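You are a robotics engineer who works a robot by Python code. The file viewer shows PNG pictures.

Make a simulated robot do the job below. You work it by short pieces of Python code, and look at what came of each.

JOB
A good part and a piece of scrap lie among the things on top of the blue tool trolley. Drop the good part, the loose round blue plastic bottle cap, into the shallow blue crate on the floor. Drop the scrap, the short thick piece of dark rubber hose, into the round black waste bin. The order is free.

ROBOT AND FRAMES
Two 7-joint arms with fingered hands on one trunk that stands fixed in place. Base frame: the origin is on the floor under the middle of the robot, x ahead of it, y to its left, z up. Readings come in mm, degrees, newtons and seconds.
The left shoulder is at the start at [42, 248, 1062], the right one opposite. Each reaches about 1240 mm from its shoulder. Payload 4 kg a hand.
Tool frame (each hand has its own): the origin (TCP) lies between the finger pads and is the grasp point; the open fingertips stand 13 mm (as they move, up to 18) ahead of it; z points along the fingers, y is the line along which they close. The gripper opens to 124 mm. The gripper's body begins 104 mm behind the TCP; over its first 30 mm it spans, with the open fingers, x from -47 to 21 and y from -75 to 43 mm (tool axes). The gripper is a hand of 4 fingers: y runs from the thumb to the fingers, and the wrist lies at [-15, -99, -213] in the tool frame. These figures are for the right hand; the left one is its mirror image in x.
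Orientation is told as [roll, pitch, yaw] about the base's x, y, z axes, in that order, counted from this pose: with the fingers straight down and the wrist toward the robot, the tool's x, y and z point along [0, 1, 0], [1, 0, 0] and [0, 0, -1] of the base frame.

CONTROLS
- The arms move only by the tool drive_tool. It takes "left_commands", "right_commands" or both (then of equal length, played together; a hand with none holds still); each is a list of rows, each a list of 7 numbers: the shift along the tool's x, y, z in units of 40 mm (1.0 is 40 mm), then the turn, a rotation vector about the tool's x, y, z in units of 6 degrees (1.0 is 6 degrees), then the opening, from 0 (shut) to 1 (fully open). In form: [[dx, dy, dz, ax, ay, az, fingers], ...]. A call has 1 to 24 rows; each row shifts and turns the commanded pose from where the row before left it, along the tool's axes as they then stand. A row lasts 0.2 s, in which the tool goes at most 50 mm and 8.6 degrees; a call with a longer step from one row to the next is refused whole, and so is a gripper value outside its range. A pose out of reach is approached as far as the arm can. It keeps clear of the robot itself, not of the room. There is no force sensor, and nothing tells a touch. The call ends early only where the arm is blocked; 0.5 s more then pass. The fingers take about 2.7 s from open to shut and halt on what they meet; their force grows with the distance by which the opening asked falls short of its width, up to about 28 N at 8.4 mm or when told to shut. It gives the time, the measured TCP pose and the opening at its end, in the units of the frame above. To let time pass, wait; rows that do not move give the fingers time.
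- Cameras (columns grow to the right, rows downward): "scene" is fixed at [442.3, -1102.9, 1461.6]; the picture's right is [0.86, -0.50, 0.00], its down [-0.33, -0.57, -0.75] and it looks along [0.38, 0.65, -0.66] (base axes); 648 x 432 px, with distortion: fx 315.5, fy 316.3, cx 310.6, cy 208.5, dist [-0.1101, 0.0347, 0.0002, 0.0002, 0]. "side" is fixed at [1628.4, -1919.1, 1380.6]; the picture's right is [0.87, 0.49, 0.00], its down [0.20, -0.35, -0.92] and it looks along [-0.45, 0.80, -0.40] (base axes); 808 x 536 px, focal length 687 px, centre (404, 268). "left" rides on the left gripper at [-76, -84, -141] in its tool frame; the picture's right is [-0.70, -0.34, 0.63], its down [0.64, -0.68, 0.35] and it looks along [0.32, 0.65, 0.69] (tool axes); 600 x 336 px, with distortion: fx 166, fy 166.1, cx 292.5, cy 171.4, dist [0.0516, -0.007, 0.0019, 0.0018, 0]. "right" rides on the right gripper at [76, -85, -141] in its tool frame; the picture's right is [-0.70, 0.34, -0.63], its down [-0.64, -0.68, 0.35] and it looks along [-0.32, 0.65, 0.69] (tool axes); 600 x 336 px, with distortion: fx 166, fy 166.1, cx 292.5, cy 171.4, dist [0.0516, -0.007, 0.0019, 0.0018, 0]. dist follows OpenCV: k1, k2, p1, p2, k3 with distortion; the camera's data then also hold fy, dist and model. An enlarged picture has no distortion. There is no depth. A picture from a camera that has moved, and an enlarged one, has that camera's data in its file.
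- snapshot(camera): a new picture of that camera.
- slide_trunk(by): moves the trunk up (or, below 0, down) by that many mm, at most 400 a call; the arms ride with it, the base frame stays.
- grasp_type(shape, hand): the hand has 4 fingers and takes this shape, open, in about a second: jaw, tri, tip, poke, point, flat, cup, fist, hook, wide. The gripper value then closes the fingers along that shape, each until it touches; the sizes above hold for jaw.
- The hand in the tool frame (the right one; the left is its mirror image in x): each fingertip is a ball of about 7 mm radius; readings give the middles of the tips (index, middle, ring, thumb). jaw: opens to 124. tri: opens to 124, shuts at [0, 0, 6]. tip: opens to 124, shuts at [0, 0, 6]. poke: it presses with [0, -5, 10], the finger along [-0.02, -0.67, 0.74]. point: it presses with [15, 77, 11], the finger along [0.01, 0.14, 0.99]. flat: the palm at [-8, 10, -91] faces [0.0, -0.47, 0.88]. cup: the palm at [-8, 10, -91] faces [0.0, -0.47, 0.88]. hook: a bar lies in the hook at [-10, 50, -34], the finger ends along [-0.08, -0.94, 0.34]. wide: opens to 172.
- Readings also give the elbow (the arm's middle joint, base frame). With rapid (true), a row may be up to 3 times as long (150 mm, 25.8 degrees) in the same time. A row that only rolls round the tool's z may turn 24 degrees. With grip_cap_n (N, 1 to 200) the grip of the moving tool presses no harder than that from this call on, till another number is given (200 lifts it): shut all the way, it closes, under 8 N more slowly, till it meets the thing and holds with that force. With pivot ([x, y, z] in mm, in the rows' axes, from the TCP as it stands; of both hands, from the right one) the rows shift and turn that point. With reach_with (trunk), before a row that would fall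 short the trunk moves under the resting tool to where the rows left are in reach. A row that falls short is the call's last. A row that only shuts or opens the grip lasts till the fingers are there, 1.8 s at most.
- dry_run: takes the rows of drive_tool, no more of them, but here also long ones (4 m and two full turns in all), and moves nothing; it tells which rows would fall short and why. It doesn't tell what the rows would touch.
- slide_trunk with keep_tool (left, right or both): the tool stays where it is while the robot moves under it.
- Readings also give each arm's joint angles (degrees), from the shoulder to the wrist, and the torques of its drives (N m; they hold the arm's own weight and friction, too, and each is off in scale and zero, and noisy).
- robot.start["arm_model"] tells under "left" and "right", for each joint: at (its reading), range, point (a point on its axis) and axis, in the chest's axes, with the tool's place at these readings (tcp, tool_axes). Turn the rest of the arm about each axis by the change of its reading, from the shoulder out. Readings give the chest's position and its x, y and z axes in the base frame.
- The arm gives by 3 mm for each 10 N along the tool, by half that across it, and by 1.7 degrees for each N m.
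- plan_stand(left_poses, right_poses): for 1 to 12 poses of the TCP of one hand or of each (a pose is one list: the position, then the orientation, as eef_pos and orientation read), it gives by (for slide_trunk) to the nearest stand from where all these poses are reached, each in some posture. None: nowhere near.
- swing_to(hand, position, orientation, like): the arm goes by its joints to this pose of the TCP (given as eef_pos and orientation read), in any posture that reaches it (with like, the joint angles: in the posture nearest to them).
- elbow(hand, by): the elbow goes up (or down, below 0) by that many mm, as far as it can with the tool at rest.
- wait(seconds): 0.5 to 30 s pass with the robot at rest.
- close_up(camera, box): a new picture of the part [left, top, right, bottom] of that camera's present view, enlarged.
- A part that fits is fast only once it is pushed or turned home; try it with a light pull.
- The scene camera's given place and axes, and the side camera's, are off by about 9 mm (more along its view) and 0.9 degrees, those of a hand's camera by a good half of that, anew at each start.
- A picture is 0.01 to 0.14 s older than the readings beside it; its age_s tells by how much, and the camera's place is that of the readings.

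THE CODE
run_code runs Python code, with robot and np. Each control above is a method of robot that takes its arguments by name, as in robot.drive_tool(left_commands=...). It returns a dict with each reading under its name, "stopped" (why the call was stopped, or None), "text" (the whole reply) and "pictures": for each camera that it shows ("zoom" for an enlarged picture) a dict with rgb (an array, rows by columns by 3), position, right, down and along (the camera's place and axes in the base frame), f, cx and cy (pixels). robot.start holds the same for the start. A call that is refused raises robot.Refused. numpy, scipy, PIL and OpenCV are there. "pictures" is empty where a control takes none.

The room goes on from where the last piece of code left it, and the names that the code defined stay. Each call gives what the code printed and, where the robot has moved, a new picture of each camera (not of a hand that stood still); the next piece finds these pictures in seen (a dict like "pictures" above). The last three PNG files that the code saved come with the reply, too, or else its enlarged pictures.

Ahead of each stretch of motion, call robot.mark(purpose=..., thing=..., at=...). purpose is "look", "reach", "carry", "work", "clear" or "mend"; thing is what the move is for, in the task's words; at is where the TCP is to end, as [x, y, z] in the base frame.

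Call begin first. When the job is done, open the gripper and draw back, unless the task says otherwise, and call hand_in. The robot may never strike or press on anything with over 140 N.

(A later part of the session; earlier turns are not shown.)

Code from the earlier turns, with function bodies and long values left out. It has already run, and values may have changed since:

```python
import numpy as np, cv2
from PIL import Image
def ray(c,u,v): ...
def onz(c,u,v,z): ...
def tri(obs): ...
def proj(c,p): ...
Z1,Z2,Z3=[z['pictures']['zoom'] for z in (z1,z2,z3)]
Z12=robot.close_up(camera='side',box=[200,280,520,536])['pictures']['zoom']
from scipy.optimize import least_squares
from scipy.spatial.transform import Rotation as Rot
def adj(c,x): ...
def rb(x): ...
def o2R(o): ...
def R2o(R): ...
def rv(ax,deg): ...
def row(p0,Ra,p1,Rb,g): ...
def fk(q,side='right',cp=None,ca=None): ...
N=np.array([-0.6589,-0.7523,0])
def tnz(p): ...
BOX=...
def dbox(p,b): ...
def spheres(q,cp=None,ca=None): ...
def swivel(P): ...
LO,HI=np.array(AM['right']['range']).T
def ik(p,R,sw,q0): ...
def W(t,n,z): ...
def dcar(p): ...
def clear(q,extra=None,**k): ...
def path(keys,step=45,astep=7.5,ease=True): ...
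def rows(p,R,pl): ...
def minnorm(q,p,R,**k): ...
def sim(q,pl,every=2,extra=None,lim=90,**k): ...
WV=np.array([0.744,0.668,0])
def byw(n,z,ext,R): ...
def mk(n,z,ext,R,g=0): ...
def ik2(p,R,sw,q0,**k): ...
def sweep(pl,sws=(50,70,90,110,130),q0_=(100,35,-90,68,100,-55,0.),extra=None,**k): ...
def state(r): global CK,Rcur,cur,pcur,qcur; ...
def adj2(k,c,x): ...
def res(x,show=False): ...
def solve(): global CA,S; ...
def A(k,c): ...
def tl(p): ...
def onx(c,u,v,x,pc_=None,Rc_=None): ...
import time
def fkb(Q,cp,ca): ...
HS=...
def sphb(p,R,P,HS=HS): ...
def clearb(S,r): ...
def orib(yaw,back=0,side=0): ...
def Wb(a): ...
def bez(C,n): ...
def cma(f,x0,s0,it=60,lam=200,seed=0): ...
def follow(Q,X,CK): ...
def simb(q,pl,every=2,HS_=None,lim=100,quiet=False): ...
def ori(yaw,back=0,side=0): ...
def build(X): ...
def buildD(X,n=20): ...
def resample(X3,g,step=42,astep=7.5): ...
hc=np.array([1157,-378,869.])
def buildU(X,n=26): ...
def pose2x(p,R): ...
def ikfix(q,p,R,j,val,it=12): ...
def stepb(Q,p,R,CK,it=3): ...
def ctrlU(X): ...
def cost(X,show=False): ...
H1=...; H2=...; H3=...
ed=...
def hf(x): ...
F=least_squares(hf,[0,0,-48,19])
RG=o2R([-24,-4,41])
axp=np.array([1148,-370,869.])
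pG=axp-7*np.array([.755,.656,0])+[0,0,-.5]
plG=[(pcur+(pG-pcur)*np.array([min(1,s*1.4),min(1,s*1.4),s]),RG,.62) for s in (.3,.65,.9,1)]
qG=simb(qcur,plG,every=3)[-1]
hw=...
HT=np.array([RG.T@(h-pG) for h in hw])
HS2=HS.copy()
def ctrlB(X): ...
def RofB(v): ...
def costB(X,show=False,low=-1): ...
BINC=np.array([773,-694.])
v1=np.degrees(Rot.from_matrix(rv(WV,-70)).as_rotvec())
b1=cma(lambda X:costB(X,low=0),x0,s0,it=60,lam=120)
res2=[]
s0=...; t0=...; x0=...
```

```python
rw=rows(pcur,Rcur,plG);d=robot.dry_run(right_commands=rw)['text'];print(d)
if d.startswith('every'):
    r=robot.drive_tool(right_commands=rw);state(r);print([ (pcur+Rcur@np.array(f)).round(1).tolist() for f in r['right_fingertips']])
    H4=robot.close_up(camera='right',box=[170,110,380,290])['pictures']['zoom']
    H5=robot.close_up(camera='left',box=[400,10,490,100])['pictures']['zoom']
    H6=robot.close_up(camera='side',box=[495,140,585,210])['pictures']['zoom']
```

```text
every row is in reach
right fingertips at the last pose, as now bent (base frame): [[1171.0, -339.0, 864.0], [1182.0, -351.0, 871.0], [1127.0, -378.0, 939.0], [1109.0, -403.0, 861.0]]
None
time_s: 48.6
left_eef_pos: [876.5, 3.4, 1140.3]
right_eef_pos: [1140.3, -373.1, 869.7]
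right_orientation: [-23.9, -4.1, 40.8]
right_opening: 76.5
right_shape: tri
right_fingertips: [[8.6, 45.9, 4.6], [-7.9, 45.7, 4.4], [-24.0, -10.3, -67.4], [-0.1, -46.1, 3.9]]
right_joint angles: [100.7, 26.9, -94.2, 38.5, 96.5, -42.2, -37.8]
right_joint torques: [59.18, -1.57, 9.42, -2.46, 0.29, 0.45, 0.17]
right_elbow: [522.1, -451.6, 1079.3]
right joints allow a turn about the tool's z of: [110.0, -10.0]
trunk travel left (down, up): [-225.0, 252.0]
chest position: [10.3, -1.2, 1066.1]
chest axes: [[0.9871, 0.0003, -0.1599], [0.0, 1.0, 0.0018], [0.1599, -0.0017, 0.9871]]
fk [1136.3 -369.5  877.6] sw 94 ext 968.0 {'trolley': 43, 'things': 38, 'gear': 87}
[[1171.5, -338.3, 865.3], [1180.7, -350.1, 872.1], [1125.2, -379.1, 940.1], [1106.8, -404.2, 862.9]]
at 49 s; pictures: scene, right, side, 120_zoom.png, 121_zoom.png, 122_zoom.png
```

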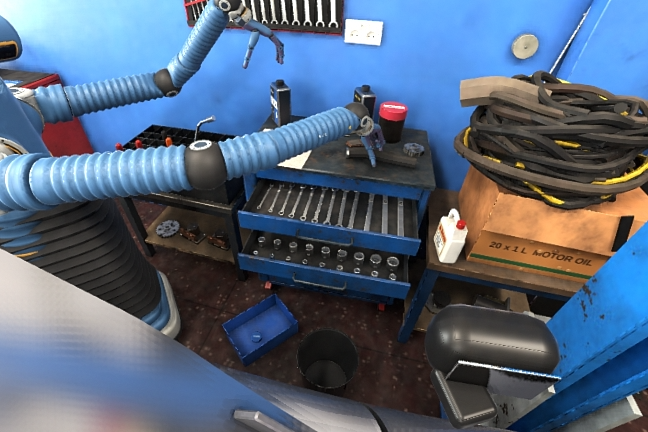

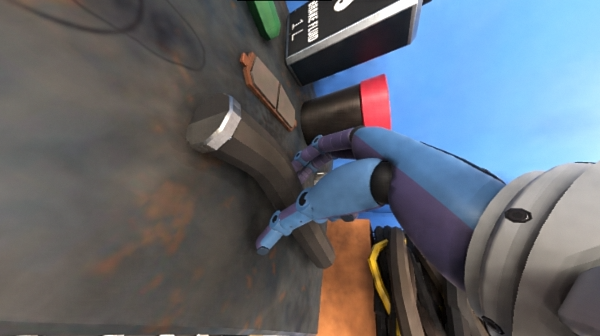

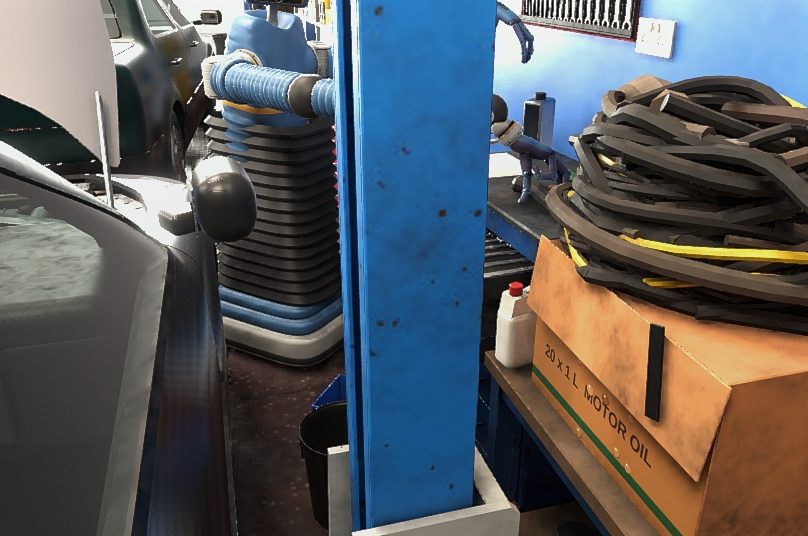

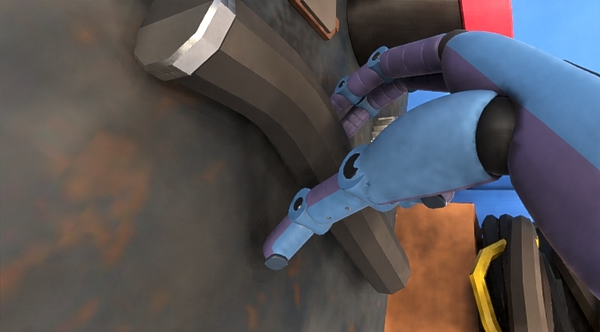

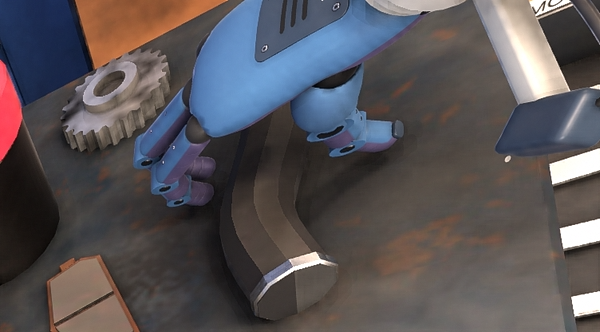

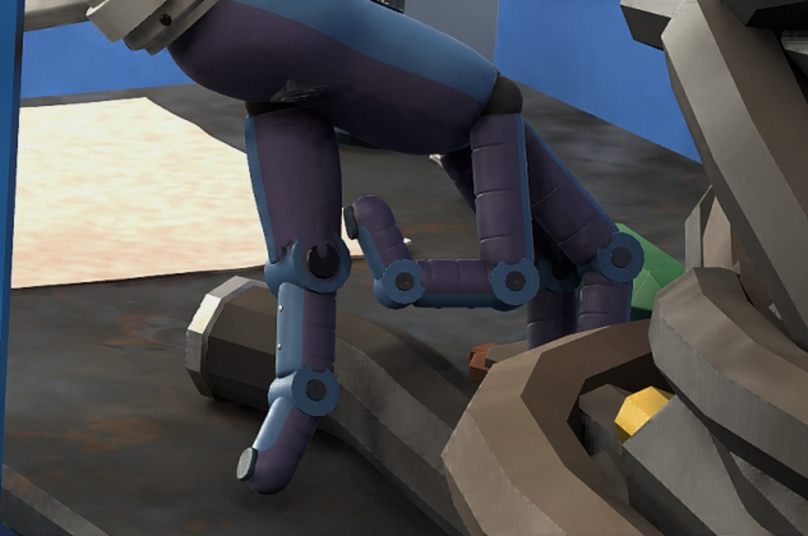

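```python
rw=[row(pcur,Rcur,pcur+[1.0,-0.5,-3],Rcur,.55),[0,0,0,0,0,0,0.],[0,0,0,0,0,0,0.]]
r=robot.drive_tool(right_commands=rw,grip_cap_n=22);state(r)
H4=robot.close_up(camera='right',box=[170,110,380,290])['pictures']['zoom']
H5=robot.close_up(camera='left',box=[400,10,490,100])['pictures']['zoom']
H6=robot.close_up(camera='side',box=[495,140,585,210])['pictures']['zoom']
```

```text
None
time_s: 50.9
left_eef_pos: [876.5, 3.3, 1140.4]
right_eef_pos: [1141.9, -373.7, 865.5]
right_orientation: [-23.9, -4.1, 40.9]
right_opening: 43.1
right_shape: tri
right_fingertips: [[8.6, 29.1, 5.2], [-9.2, 29.9, 5.7], [-25.2, -8.4, -76.5], [-0.1, -25.7, 8.3]]
right_joint angles: [100.5, 26.6, -94.0, 37.9, 96.6, -42.1, -38.4]
right_joint torques: [58.05, -1.19, 10.34, -1.72, 0.5, 0.42, 0.02]
right_elbow: [524.7, -447.6, 1074.6]
right joints allow a turn about the tool's z of: [110.0, -10.0]
trunk travel left (down, up): [-225.0, 252.0]
chest position: [10.2, -1.2, 1066.1]
chest axes: [[0.9871, 0.0003, -0.1598], [0.0, 1.0, 0.0018], [0.1598, -0.0018, 0.9871]]
fk [1137.9 -369.6  876. ] sw 94 ext 970.0 {'trolley': 41, 'dr1': 149, 'things': 37, 'gear': 85}
at 51 s; pictures: scene, right, side, 125_zoom.png, 126_zoom.png, 127_zoom.png
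```

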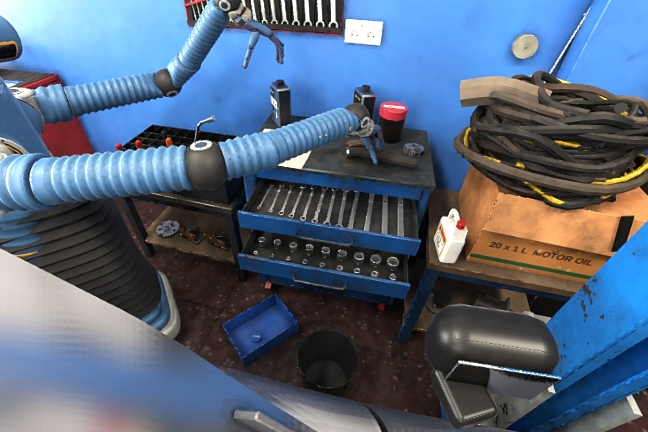

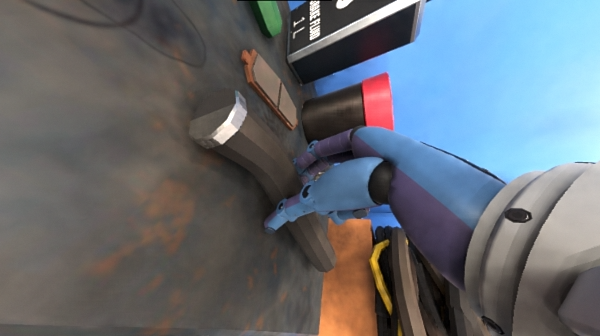

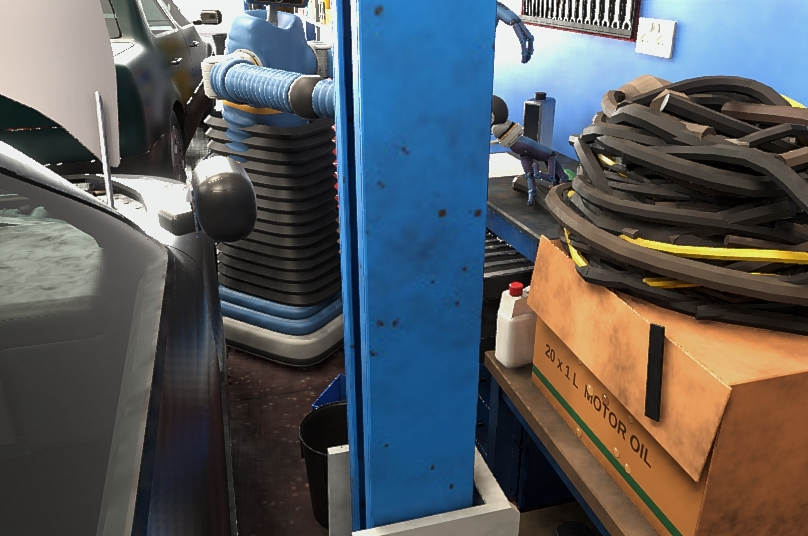

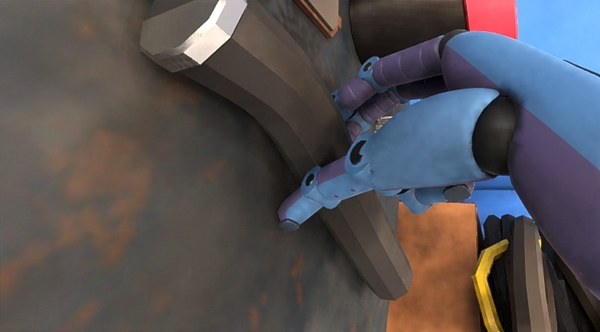

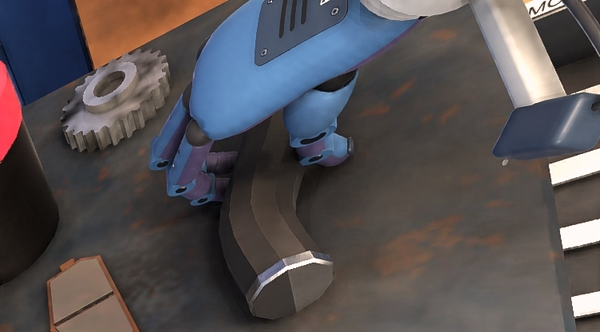

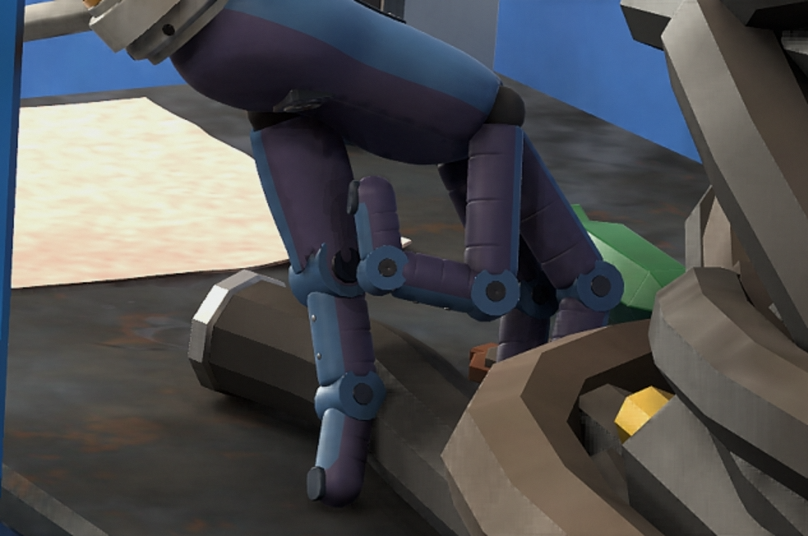

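```python
robot.mark(purpose='carry',thing='rubber hose',at=W(362,149,371).round().tolist())
pl=[(pcur+N*a+[0,0,z],Rcur,0.) for a,z in ((0,10),(5,32),(18,52))]
r=robot.drive_tool(right_commands=rows(pcur,Rcur,pl));state(r)
H7=robot.close_up(camera='right',box=[170,70,380,290])['pictures']['zoom']
H8=robot.close_up(camera='left',box=[390,0,510,110])['pictures']['zoom']
H9=robot.close_up(camera='scene',box=[325,100,435,185])['pictures']['zoom']
```

```text
None
time_s: 52.6
left_eef_pos: [876.5, 3.2, 1140.5]
right_eef_pos: [1129.2, -388.5, 919.2]
right_orientation: [-23.9, -4.1, 40.6]
right_opening: 42.3
right_shape: tri
right_fingertips: [[9.7, 28.5, 6.2], [-9.2, 29.9, 5.7], [-23.8, -6.2, -80.2], [-0.1, -25.7, 8.3]]
right_joint angles: [103.3, 29.3, -94.0, 41.6, 95.9, -44.9, -36.6]
right_joint torques: [60.06, -0.92, 13.69, -3.08, 0.24, 0.56, -0.04]
right_elbow: [511.1, -468.4, 1102.1]
right joints allow a turn about the tool's z of: [120.0, -20.0]
trunk travel left (down, up): [-225.0, 252.0]
chest position: [9.2, -2.7, 1069.6]
chest axes: [[0.9878, 0.0002, -0.1557], [0.0001, 1.0, 0.002], [0.1557, -0.002, 0.9878]]
fk [1124.1 -385.3  927.6] sw 93 ext 961.0 {'trolley': 93, 'things': 58, 'gear': 115}
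at 53 s; pictures: scene, right, side, 130_zoom.png, 131_zoom.png, 132_zoom.png
```

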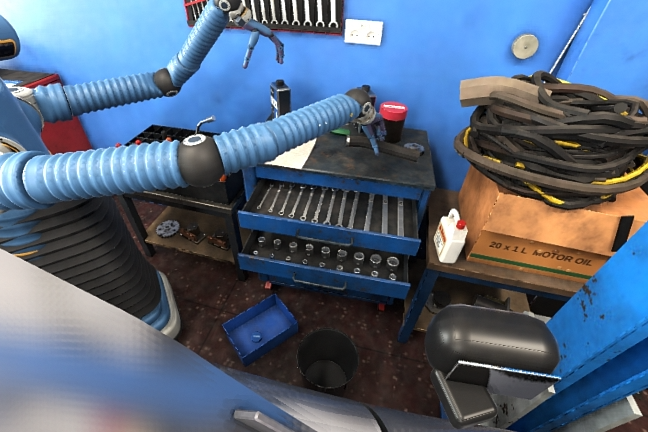

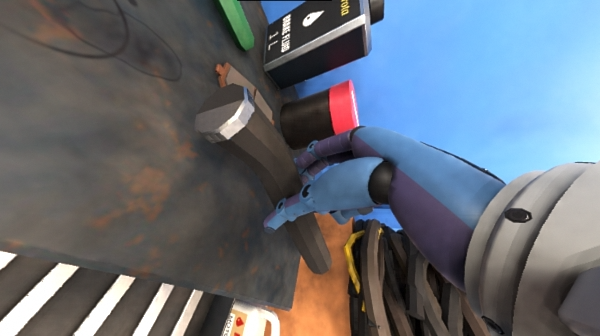

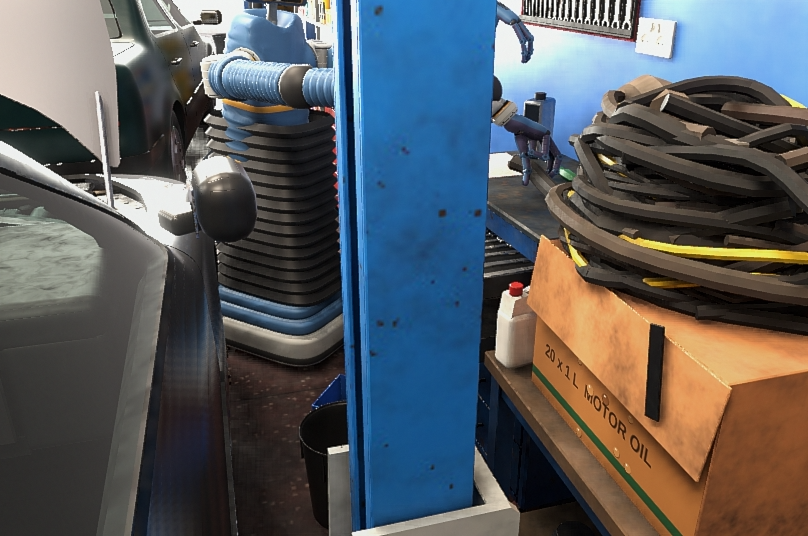

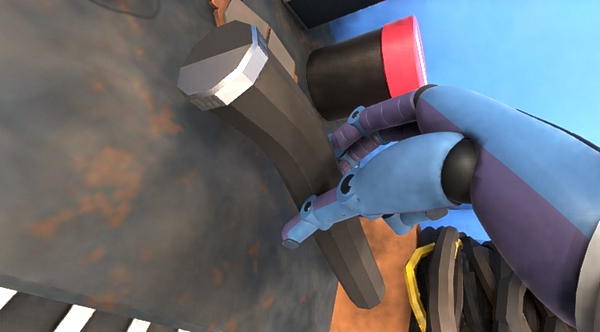

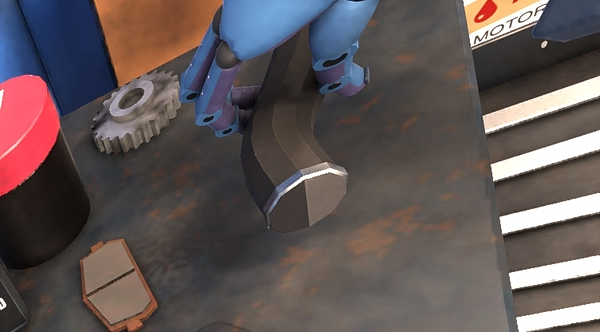

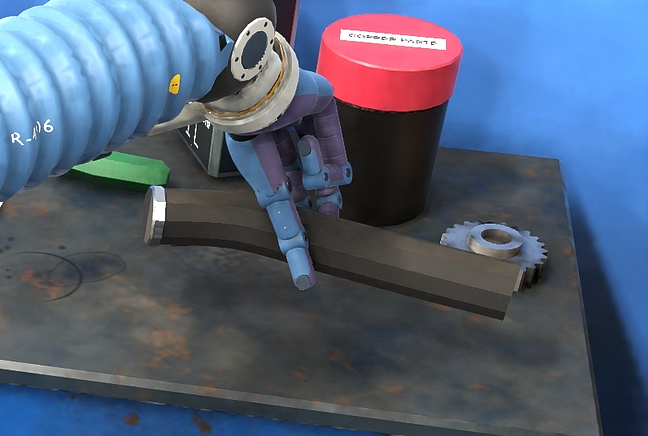

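```python
eA,e1=tri([(A('r',H7),215,58),(A('l',H8),308,200),(A('s',H9),149,215)]);eB,e2=tri([(A('r',H7),370,297),(A('s',H9),512,292)])
print(eA,e1,tl(eA),eB,e2,tl(eB),np.linalg.norm(eA-eB))
def fitH(x,obs,pc_,Rc_,H0,show=False):
    H=(Rot.from_rotvec(np.radians(x[:3])).as_matrix()@H0.T).T+x[3:6];r=list(x[3:6]/4)+list(x[:3]/15)
    for i,c,u,v in obs:
        o,d=ray(c,u,v);w=pc_+Rc_@H[i]-o;r+=list((w-d*(w@d))/2)
    return H if show else np.array(r)
obs=[(0,A('r',H7),215,58),(0,A('l',H8),308,200),(0,A('s',H9),149,215),(-1,A('r',H7),370,297),(-1,A('s',H9),512,292)]
F=least_squares(lambda x:fitH(x,obs,pcur,Rcur,HT),np.zeros(6));print(F.x,F.fun.round(1));HT0=HT.copy();HT=fitH(F.x,obs,pcur,Rcur,HT,True);print(HT)
print(np.array([pcur+Rcur@h for h in HT])[:,2])
pG,RG,qG=pcur.copy(),Rcur.copy(),qcur.copy()
def ctrlB(X):
    b=len(X);s0_=np.r_[tnz(pG),0,0,0];s1=s0_+[0,110,25,0,0,0];e=X[:,18:24];e0=e+[0,0,110,0,0,0]
    return np.stack([np.tile(s0_,(b,1)),np.tile(s1,(b,1)),X[:,0:6],X[:,6:12],X[:,12:18],e0,e],1)
x0=b1[1].copy();x0[21:24]*=1.08;s0=np.array([25,30,30,10,10,10]*3+[10,10,15,6,6,6],float)
b3=cma(lambda X:costB(X,low=0),x0,s0,it=70,lam=120);print(b3[0],b3[1].round());costB(b3[1][None],True,0)
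```

```text
[1046.3 -309.2  927.9] [2.0, 0.9, 1.3] [100.5 -10.7 -54.9] [1214.3 -495.3  917.6] [0.1, 0.1] [-124.3   -5.    56.4] 250.92488916008313
[ 4.3  2.1  1.6  1.2 -2.1 -3.7] [ 0.3 -0.5 -0.9  0.3  0.1  0.1 -1.   0.9 -0.3  0.2  0.   0.1  0.2 -0.1  0.1  0.1  0.3 -0.1  0.9 -1.2 -0.1]
[[ 101.3  -10.5  -55.2]
 [  75.4   -0.3  -40.9]
 [  49.5    9.9  -26.6]
 [  19.     6.1  -12. ]
 [ -12.4    4.1    3.4]
 [ -43.8    2.    18.7]
 [ -75.3   -0.    34. ]
 [-102.2   -1.8   47.2]
 [-126.4   -3.4   59. ]]
[927.9 926.  924.2 922.9 921.4 920.  918.6 917.4 916.3]
1037.461333629732 [481. 191. 845. -25.  11. -25. 301. 192. 775. -21.  21. -14. 486. 274. 448. -73. -21. -17. 367. 150. 376. -72. -16. -23.]
0 [ 434. -325.  919.] [0. 0. 0.] [103.  29. -94.  40.  97. -45. -38.] [ 519. -467. 1093.] {'trolley': 31, 'things': 63} H {'trolley': 46}
2 [ 436. -257.  921.] [-2.  1. -2.] [105.  37. -97.  52.  93. -46. -31.] [ 481. -533. 1104.] {'trolley': 33} H {'trolley': 50}
4 [ 437. -168.  908.] [-6.  3. -5.] [ 108.   46. -101.   62.   87.  -47.  -24.] [ 432. -596. 1112.] {'trolley': 42} H {'trolley': 50}
6 [434. -76. 882.] [-11.   5.  -9.] [ 109.   53. -105.   72.   79.  -49.  -18.] [ 381. -645. 1113.] {'dr1': 72} H {}
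8 [427.   8. 845.] [-17.   6. -12.] [ 110.   60. -109.   79.   69.  -50.  -13.] [ 333. -682. 1105.] {'dr1': 55, 'h1': 62} H {'dr1': 52, 'h1': 65}
10 [419.  78. 799.] [-24.   6. -14.] [ 109.   65. -113.   86.   58.  -50.   -7.] [ 293. -707. 1091.] {'dr1': 55, 'h1': 51} H {'h1': 44}
12 [412. 131. 744.] [-31.   4. -16.] [ 106.   68. -116.   90.   43.  -50.    1.] [ 268. -721. 1072.] {'h1': 54} H {}
14 [407. 167. 684.] [-39.   1. -17.] [ 100.   69. -118.   91.   27.  -51.   12.] [ 262. -724. 1049.] {'h1': 75} H {}
16 [405. 189. 623.] [-48.  -3. -18.] [  93.   67. -120.   89.   10.  -54.   23.] [ 276. -716. 1020.] {'h2': 57, 'car': 74} H {}
18 [402. 196. 565.] [-56.  -7. -19.] [  86.   62. -121.   85.   -3.  -60.   33.] [ 304. -696.  982.] {'h2': 43, 'car': 56} H {}
20 [399. 193. 513.] [-63. -12. -20.] [  79.   56. -123.   78.  -10.  -66.   40.] [ 336. -666.  938.] {'h2': 43, 'car': 52} H {}
22 [391. 181. 470.] [-68. -15. -21.] [  74.   50. -123.   70.  -13.  -71.   43.] [ 360. -631.  892.] {'dr2': 70, 'h2': 53, 'car': 56} H {}
24 [380. 165. 434.] [-71. -16. -22.] [  70.   45. -122.   64.  -14.  -74.   45.] [ 376. -597.  853.] {'dr2': 75, 'h2': 73, 'car': 66, 'bin': 77} H {'bin': 74}
26 [369. 152. 398.] [-72. -17. -23.] [  66.   41. -122.   58.  -13.  -74.   47.] [ 385. -566.  819.] {'dr2': 78, 'bin': 47} H {'bin': 50}
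27 [367. 150. 376.] [-72. -16. -23.] [  64.   38. -122.   53.  -13.  -73.   48.] [ 386. -548.  800.] {'bin': 33} H {'bin': 42}
[[311. 145. 275.]
 [330. 141. 299.]
 [350. 137. 323.]
 [361. 142. 355.]
 [373. 146. 387.]
 [386. 150. 420.]
 [399. 154. 452.]
 [410. 158. 480.]
 [419. 161. 505.]] [57. 37. 18.  7.  9. 21. 35. 46. 56.] z tool [ 0.2 -1.   0.1]
at 53 s; pictures: none, as the robot has not moved
```

```python
XB=bez(ctrlB(b3[1][None]),600)[0]
def resampleB(X3,g,step=44,astep=7):
    PP=Wb(X3);RS=Rot.from_matrix(RofB(X3[:,3:]))
    c=np.r_[0,np.cumsum(np.maximum(np.linalg.norm(np.diff(PP,axis=0),axis=1)/step,np.degrees((RS[:-1].inv()*RS[1:]).magnitude())/astep))]
    n=int(np.ceil(c[-1]+1.3));w=np.ones(n);w[0]=.5;w[-1]=.4;w[-2]=.8;s=np.cumsum(w)/w.sum()*c[-1]
    Y=np.stack([np.interp(s,c,X3[:,k]) for k in range(6)],1)
    return [(Wb(y),RofB(y[3:]),g) for y in Y]
plB=resampleB(XB,0.);print(len(plB));Qh=simb(qcur,plB,every=4,HS_=HS2)
rw=rows(pcur,Rcur,plB);d=robot.dry_run(right_commands=rw)['text'];print(d)
if d.startswith('every') and len(rw)<=24:
    r=robot.drive_tool(right_commands=rw);state(r)
    G1=robot.close_up(camera='scene',box=[260,270,400,400])['pictures']['zoom']
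    G2=robot.close_up(camera='side',box=[270,300,400,480])['pictures']['zoom']
```

```text
22
0 [ 435. -304.  922.] [104.  32. -94.  44.  96. -45. -36.] 0 [ 506. -491. 1097.] {'trolley': 34, 'things': 85}
4 [ 436. -131.  899.] [ 108.   49. -102.   66.   83.  -48.  -22.] 0 [ 412. -617. 1113.] {'trolley': 61, 'dr1': 89}
8 [425.  29. 833.] [ 110.   62. -109.   81.   66.  -50.  -11.] 0 [ 320. -691. 1100.] {'dr1': 58, 'h1': 55}
12 [409. 152. 713.] [ 103.   69. -116.   91.   35.  -50.    6.] 0 [ 262. -724. 1058.] {'h1': 62, 'hood': 83}
16 [401. 196. 547.] [  83.   61. -121.   83.   -6.  -62.   35.] 0 [ 312. -688.  966.] {'dr2': 85, 'h2': 42, 'car': 51}
20 [369. 151. 393.] [  66.   40. -122.   57.  -13.  -74.   47.] 0 [ 385. -562.  815.] {'dr2': 80, 'h2': 92, 'car': 84, 'bin': 44}
21 [367. 150. 376.] [  64.   38. -122.   53.  -13.  -73.   48.] 0 [ 386. -549.  800.] {'dr2': 83, 'car': 89, 'bin': 33}
every row is in reach
right fingertips at the last pose, as now bent (base frame): [[797.0, -707.0, 362.0], [801.0, -703.0, 379.0], [755.0, -623.0, 393.0], [747.0, -716.0, 382.0]]
None
time_s: 58.1
left_eef_pos: [876.6, 3.3, 1140.3]
right_eef_pos: [769.9, -704.6, 374.8]
right_orientation: [-95.3, 12.6, 8.4]
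right_opening: 39.2
right_shape: tri
right_fingertips: [[9.7, 28.5, 6.2], [-7.7, 29.8, 5.8], [-23.8, -6.2, -80.2], [0.8, -26.1, 8.4]]
right_joint angles: [63.0, 39.0, -118.5, 52.5, -15.5, -72.4, 46.9]
right_joint torques: [40.37, 16.1, 6.26, -5.94, -0.48, -1.73, -0.12]
right_elbow: [377.5, -548.7, 801.5]
right joints allow a turn about the tool's z of: [50.0, -100.0]
trunk travel left (down, up): [-225.0, 252.0]
chest position: [9.3, -3.8, 1066.2]
chest axes: [[0.9873, 0.0005, -0.1587], [-0.0001, 1.0, 0.0029], [0.1587, -0.0028, 0.9873]]
fk [ 768.4 -704.7  384.3] sw 130 ext 929.0 {'dr2': 77, 'h2': 94, 'car': 73, 'bin': 37}
at 58 s; pictures: scene, right, side, 136_zoom.png, 137_zoom.png
```

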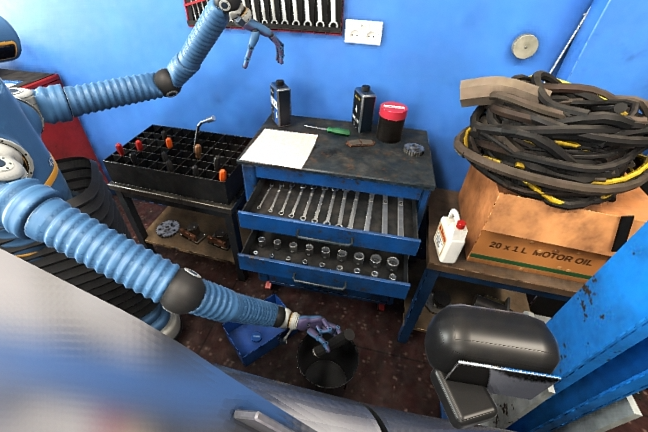

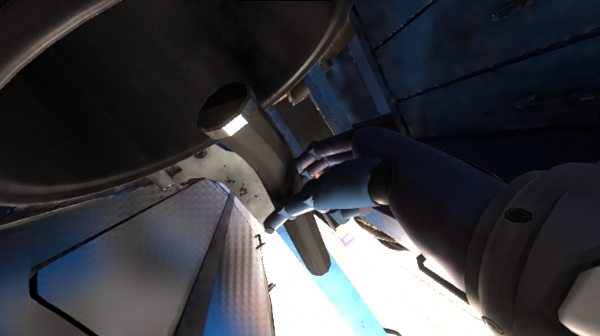

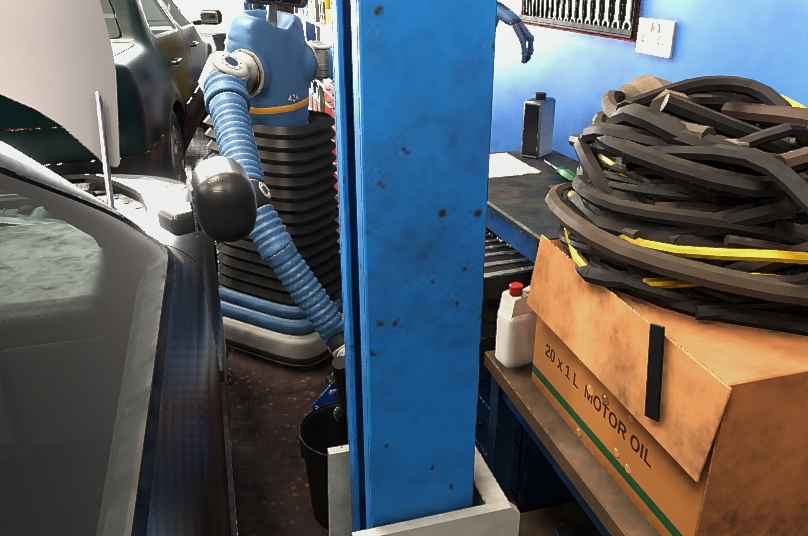

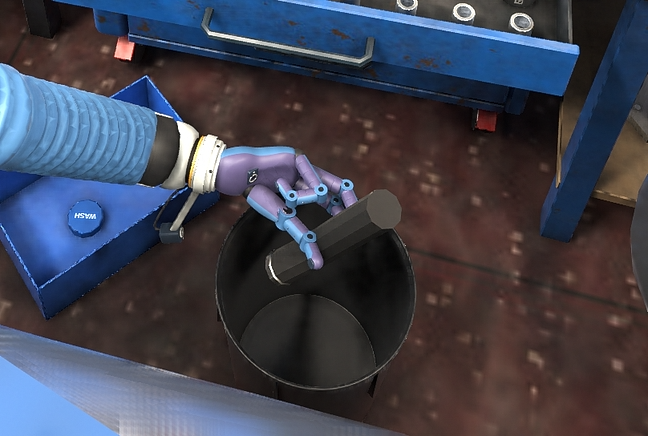

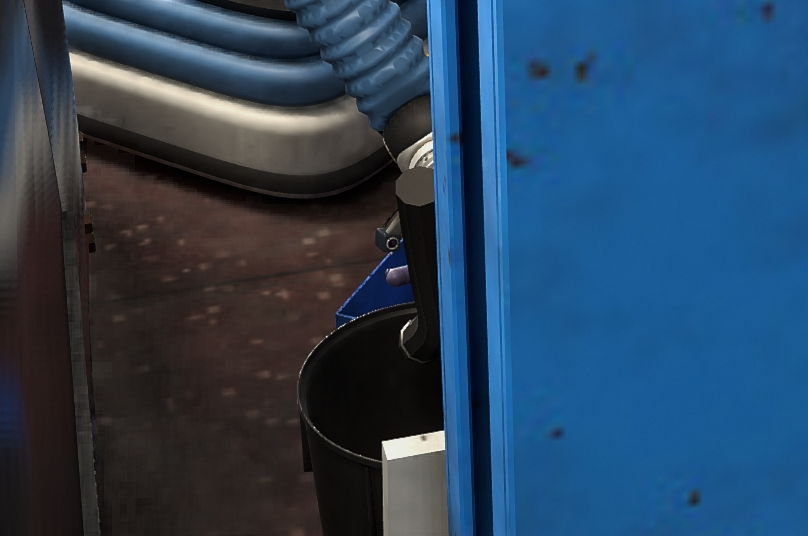

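```python
lo,e1=tri([(A('s',G1),274,267),(A('d',G2),417,340)]);hi,e2=tri([(A('s',G1),383,208),(A('d',G2),415,186)])
print(lo,e1,np.linalg.norm(lo[:2]-BINC),hi,e2,np.linalg.norm(hi[:2]-BINC))
pO=W(372,182,500);RO=plB[-5][1]
plO=path([(pcur,Rcur,.85),(pO,RO,1.)],step=38);HS3=np.vstack([HS,[[-8,65,-10,25],[0,-65,-5,15]]]);simb(qcur,plO,every=1,HS_=HS3)
rw=rows(pcur,Rcur,plO);d=robot.dry_run(right_commands=rw)['text'];print(d)
if max(np.linalg.norm(lo[:2]-BINC),np.linalg.norm(hi[:2]-BINC))<75 and d.startswith('every'):
    robot.mark(purpose='clear',thing='rubber hose',at=pO.round().tolist())
    r=robot.drive_tool(right_commands=[[0,0,0,0,0,0,.8],[0,0,0,0,0,0,.8]]+rw);state(r)
    G3=robot.close_up(camera='scene',box=[210,270,390,400])['pictures']['zoom']
    G4=robot.close_up(camera='scene',box=[230,60,450,220])['pictures']['zoom']
```

```text
[ 733.4 -659.2  274. ] [3.3, 3.3] 52.7181183275731 [ 801.9 -748.6  505.1] [4.4, 4.4] 61.7767755714071
0 [372. 153. 390.] [  65.   42. -118.   57.  -15.  -73.   46.] 0 [ 376. -572.  811.] {'dr2': 83, 'h2': 94, 'car': 70, 'bin': 43}
1 [372. 162. 422.] [  68.   46. -118.   65.  -15.  -73.   43.] 0 [ 366. -604.  844.] {'dr2': 74, 'h2': 77, 'car': 52, 'bin': 76}
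2 [372. 170. 453.] [  71.   51. -118.   72.  -14.  -72.   41.] 0 [ 353. -632.  875.] {'dr2': 63, 'h2': 58, 'car': 43}
3 [372. 178. 484.] [  74.   55. -118.   77.  -13.  -71.   39.] 0 [ 337. -656.  903.] {'dr2': 65, 'h2': 41, 'car': 35}
4 [372. 182. 500.] [  76.   57. -118.   80.  -12.  -70.   38.] 0 [ 328. -666.  916.] {'dr2': 71, 'h2': 38, 'car': 33}
every row is in reach
right fingertips at the last pose, as now bent (base frame): [[774.0, -728.0, 485.0], [779.0, -728.0, 501.0], [733.0, -651.0, 531.0], [724.0, -741.0, 507.0]]
None
time_s: 61.8
left_eef_pos: [876.7, 3.1, 1140.1]
right_eef_pos: [746.3, -728.9, 500.4]
right_orientation: [-86.4, 14.9, 11.9]
right_opening: 123.4
right_shape: tri
right_fingertips: [[8.3, 69.0, 5.0], [-8.6, 69.3, 4.8], [-24.0, -9.4, -66.9], [0.0, -68.1, 1.3]]
right_joint angles: [76.5, 56.5, -119.2, 80.2, -12.6, -70.3, 38.3]
right_joint torques: [36.29, 12.5, 10.75, -1.69, -0.62, -0.95, -0.06]
right_elbow: [326.6, -666.4, 927.6]
right joints allow a turn about the tool's z of: [150.0, -210.0]
trunk travel left (down, up): [-225.0, 252.0]
chest position: [8.4, -3.3, 1065.1]
chest axes: [[0.9873, 0.0005, -0.159], [0.0, 1.0, 0.0033], [0.159, -0.0033, 0.9873]]
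fk [ 744.3 -725.6  510.1] sw 124 ext 812.0 {'dr2': 65, 'h2': 33, 'hood': 127, 'car': 30}
at 62 s; pictures: scene, right, side, 141_zoom.png, 142_zoom.png
```

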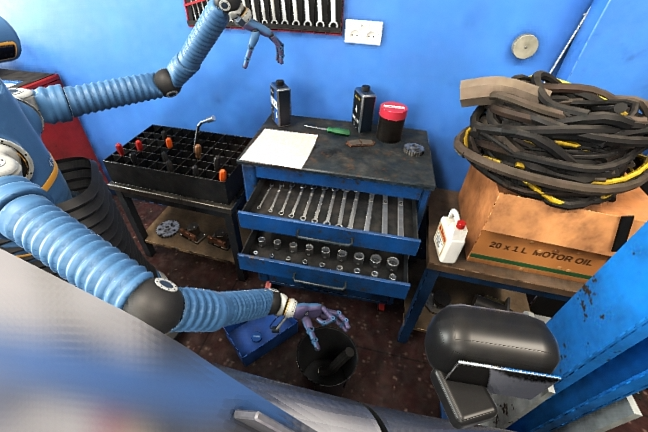

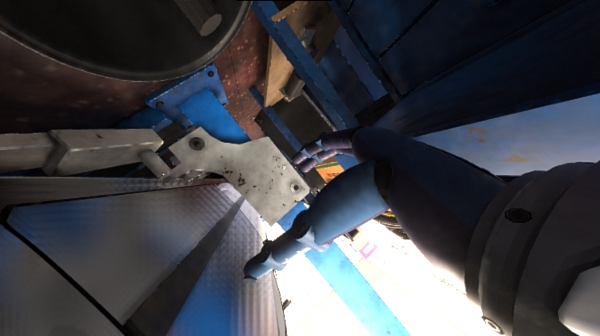

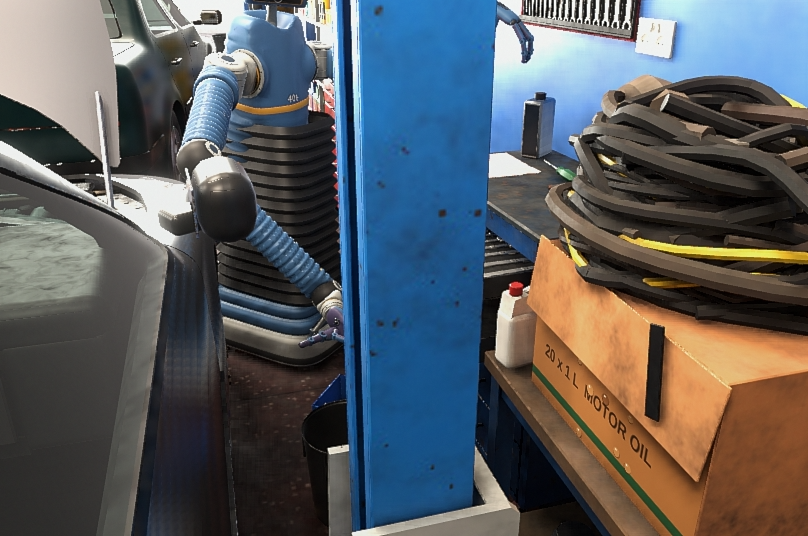

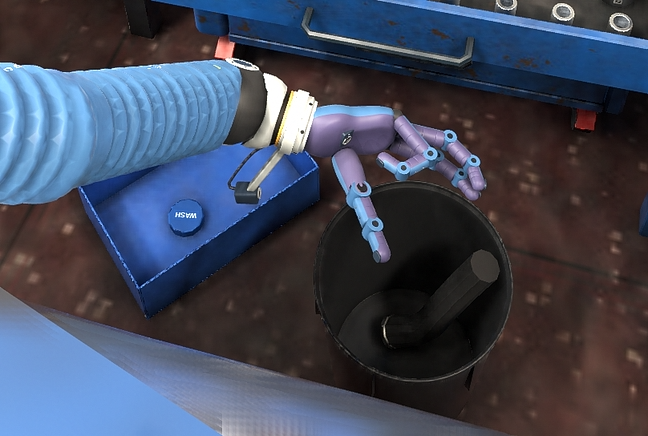

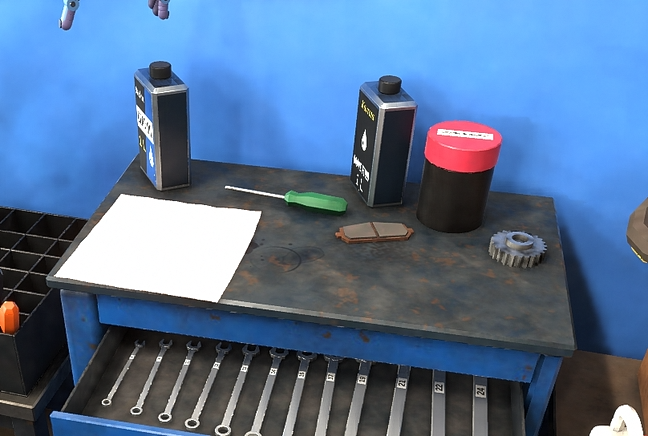

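```python
G5=robot.close_up(camera='scene',box=[200,280,380,400])['pictures']['zoom']
G6=robot.close_up(camera='scene',box=[290,100,440,200])['pictures']['zoom']
G7=robot.close_up(camera='side',box=[200,280,520,536])['pictures']['zoom']
def ov(a,b):
    g=lambda x:np.clip(255*(cv2.cvtColor(x['rgb'],cv2.COLOR_RGB2GRAY)/255.)**.6,0,255).astype(np.uint8)
    return np.dstack([g(a),g(b),g(b)])
Image.fromarray(ov(Z3,G5)).save('a.png');Image.fromarray(ov(Z1,G6)).save('b.png');Image.fromarray(ov(Z12,G7)).save('c.png')
print('hose top',tri([(A('s',G3),485,266),(A('r',seen['right']),211,24)]))
print('bin rim',[np.linalg.norm(onz(A('s',G3),*uv,267)[:2]-BINC).round() for uv in [(314,275),(513,282),(412,182),(420,381)]])
```

```text
hose top (array([ 856.5, -717.5,  255.9]), [2.7, 2.7])
bin rim [np.float64(123.0), np.float64(115.0), np.float64(126.0), np.float64(109.0)]
at 62 s; pictures: a.png, b.png, c.png
```

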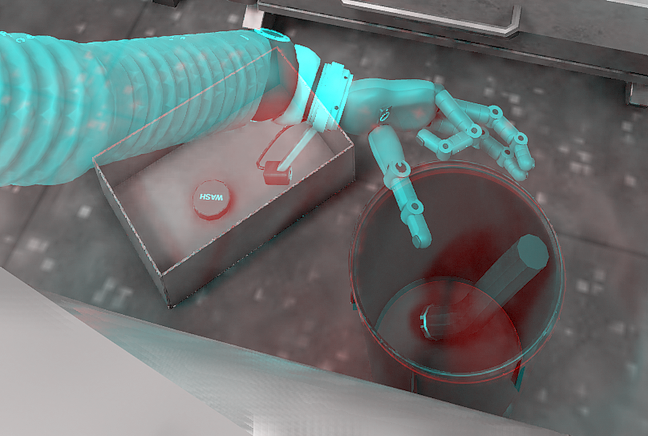

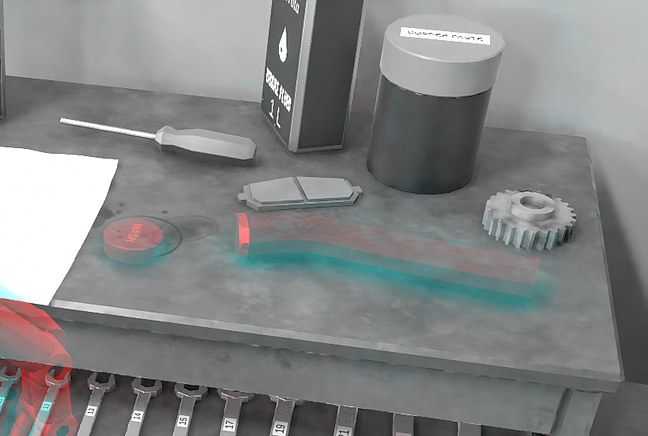

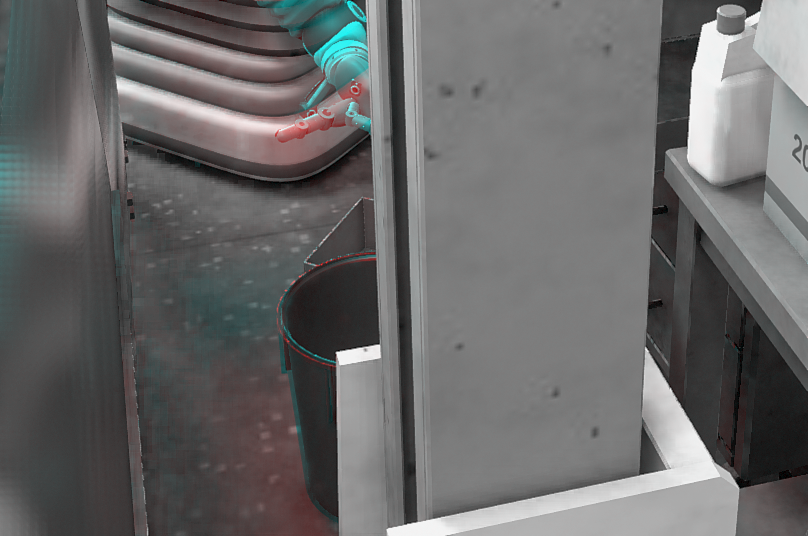

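Request:
hand_in()

```text
Handed in.
```

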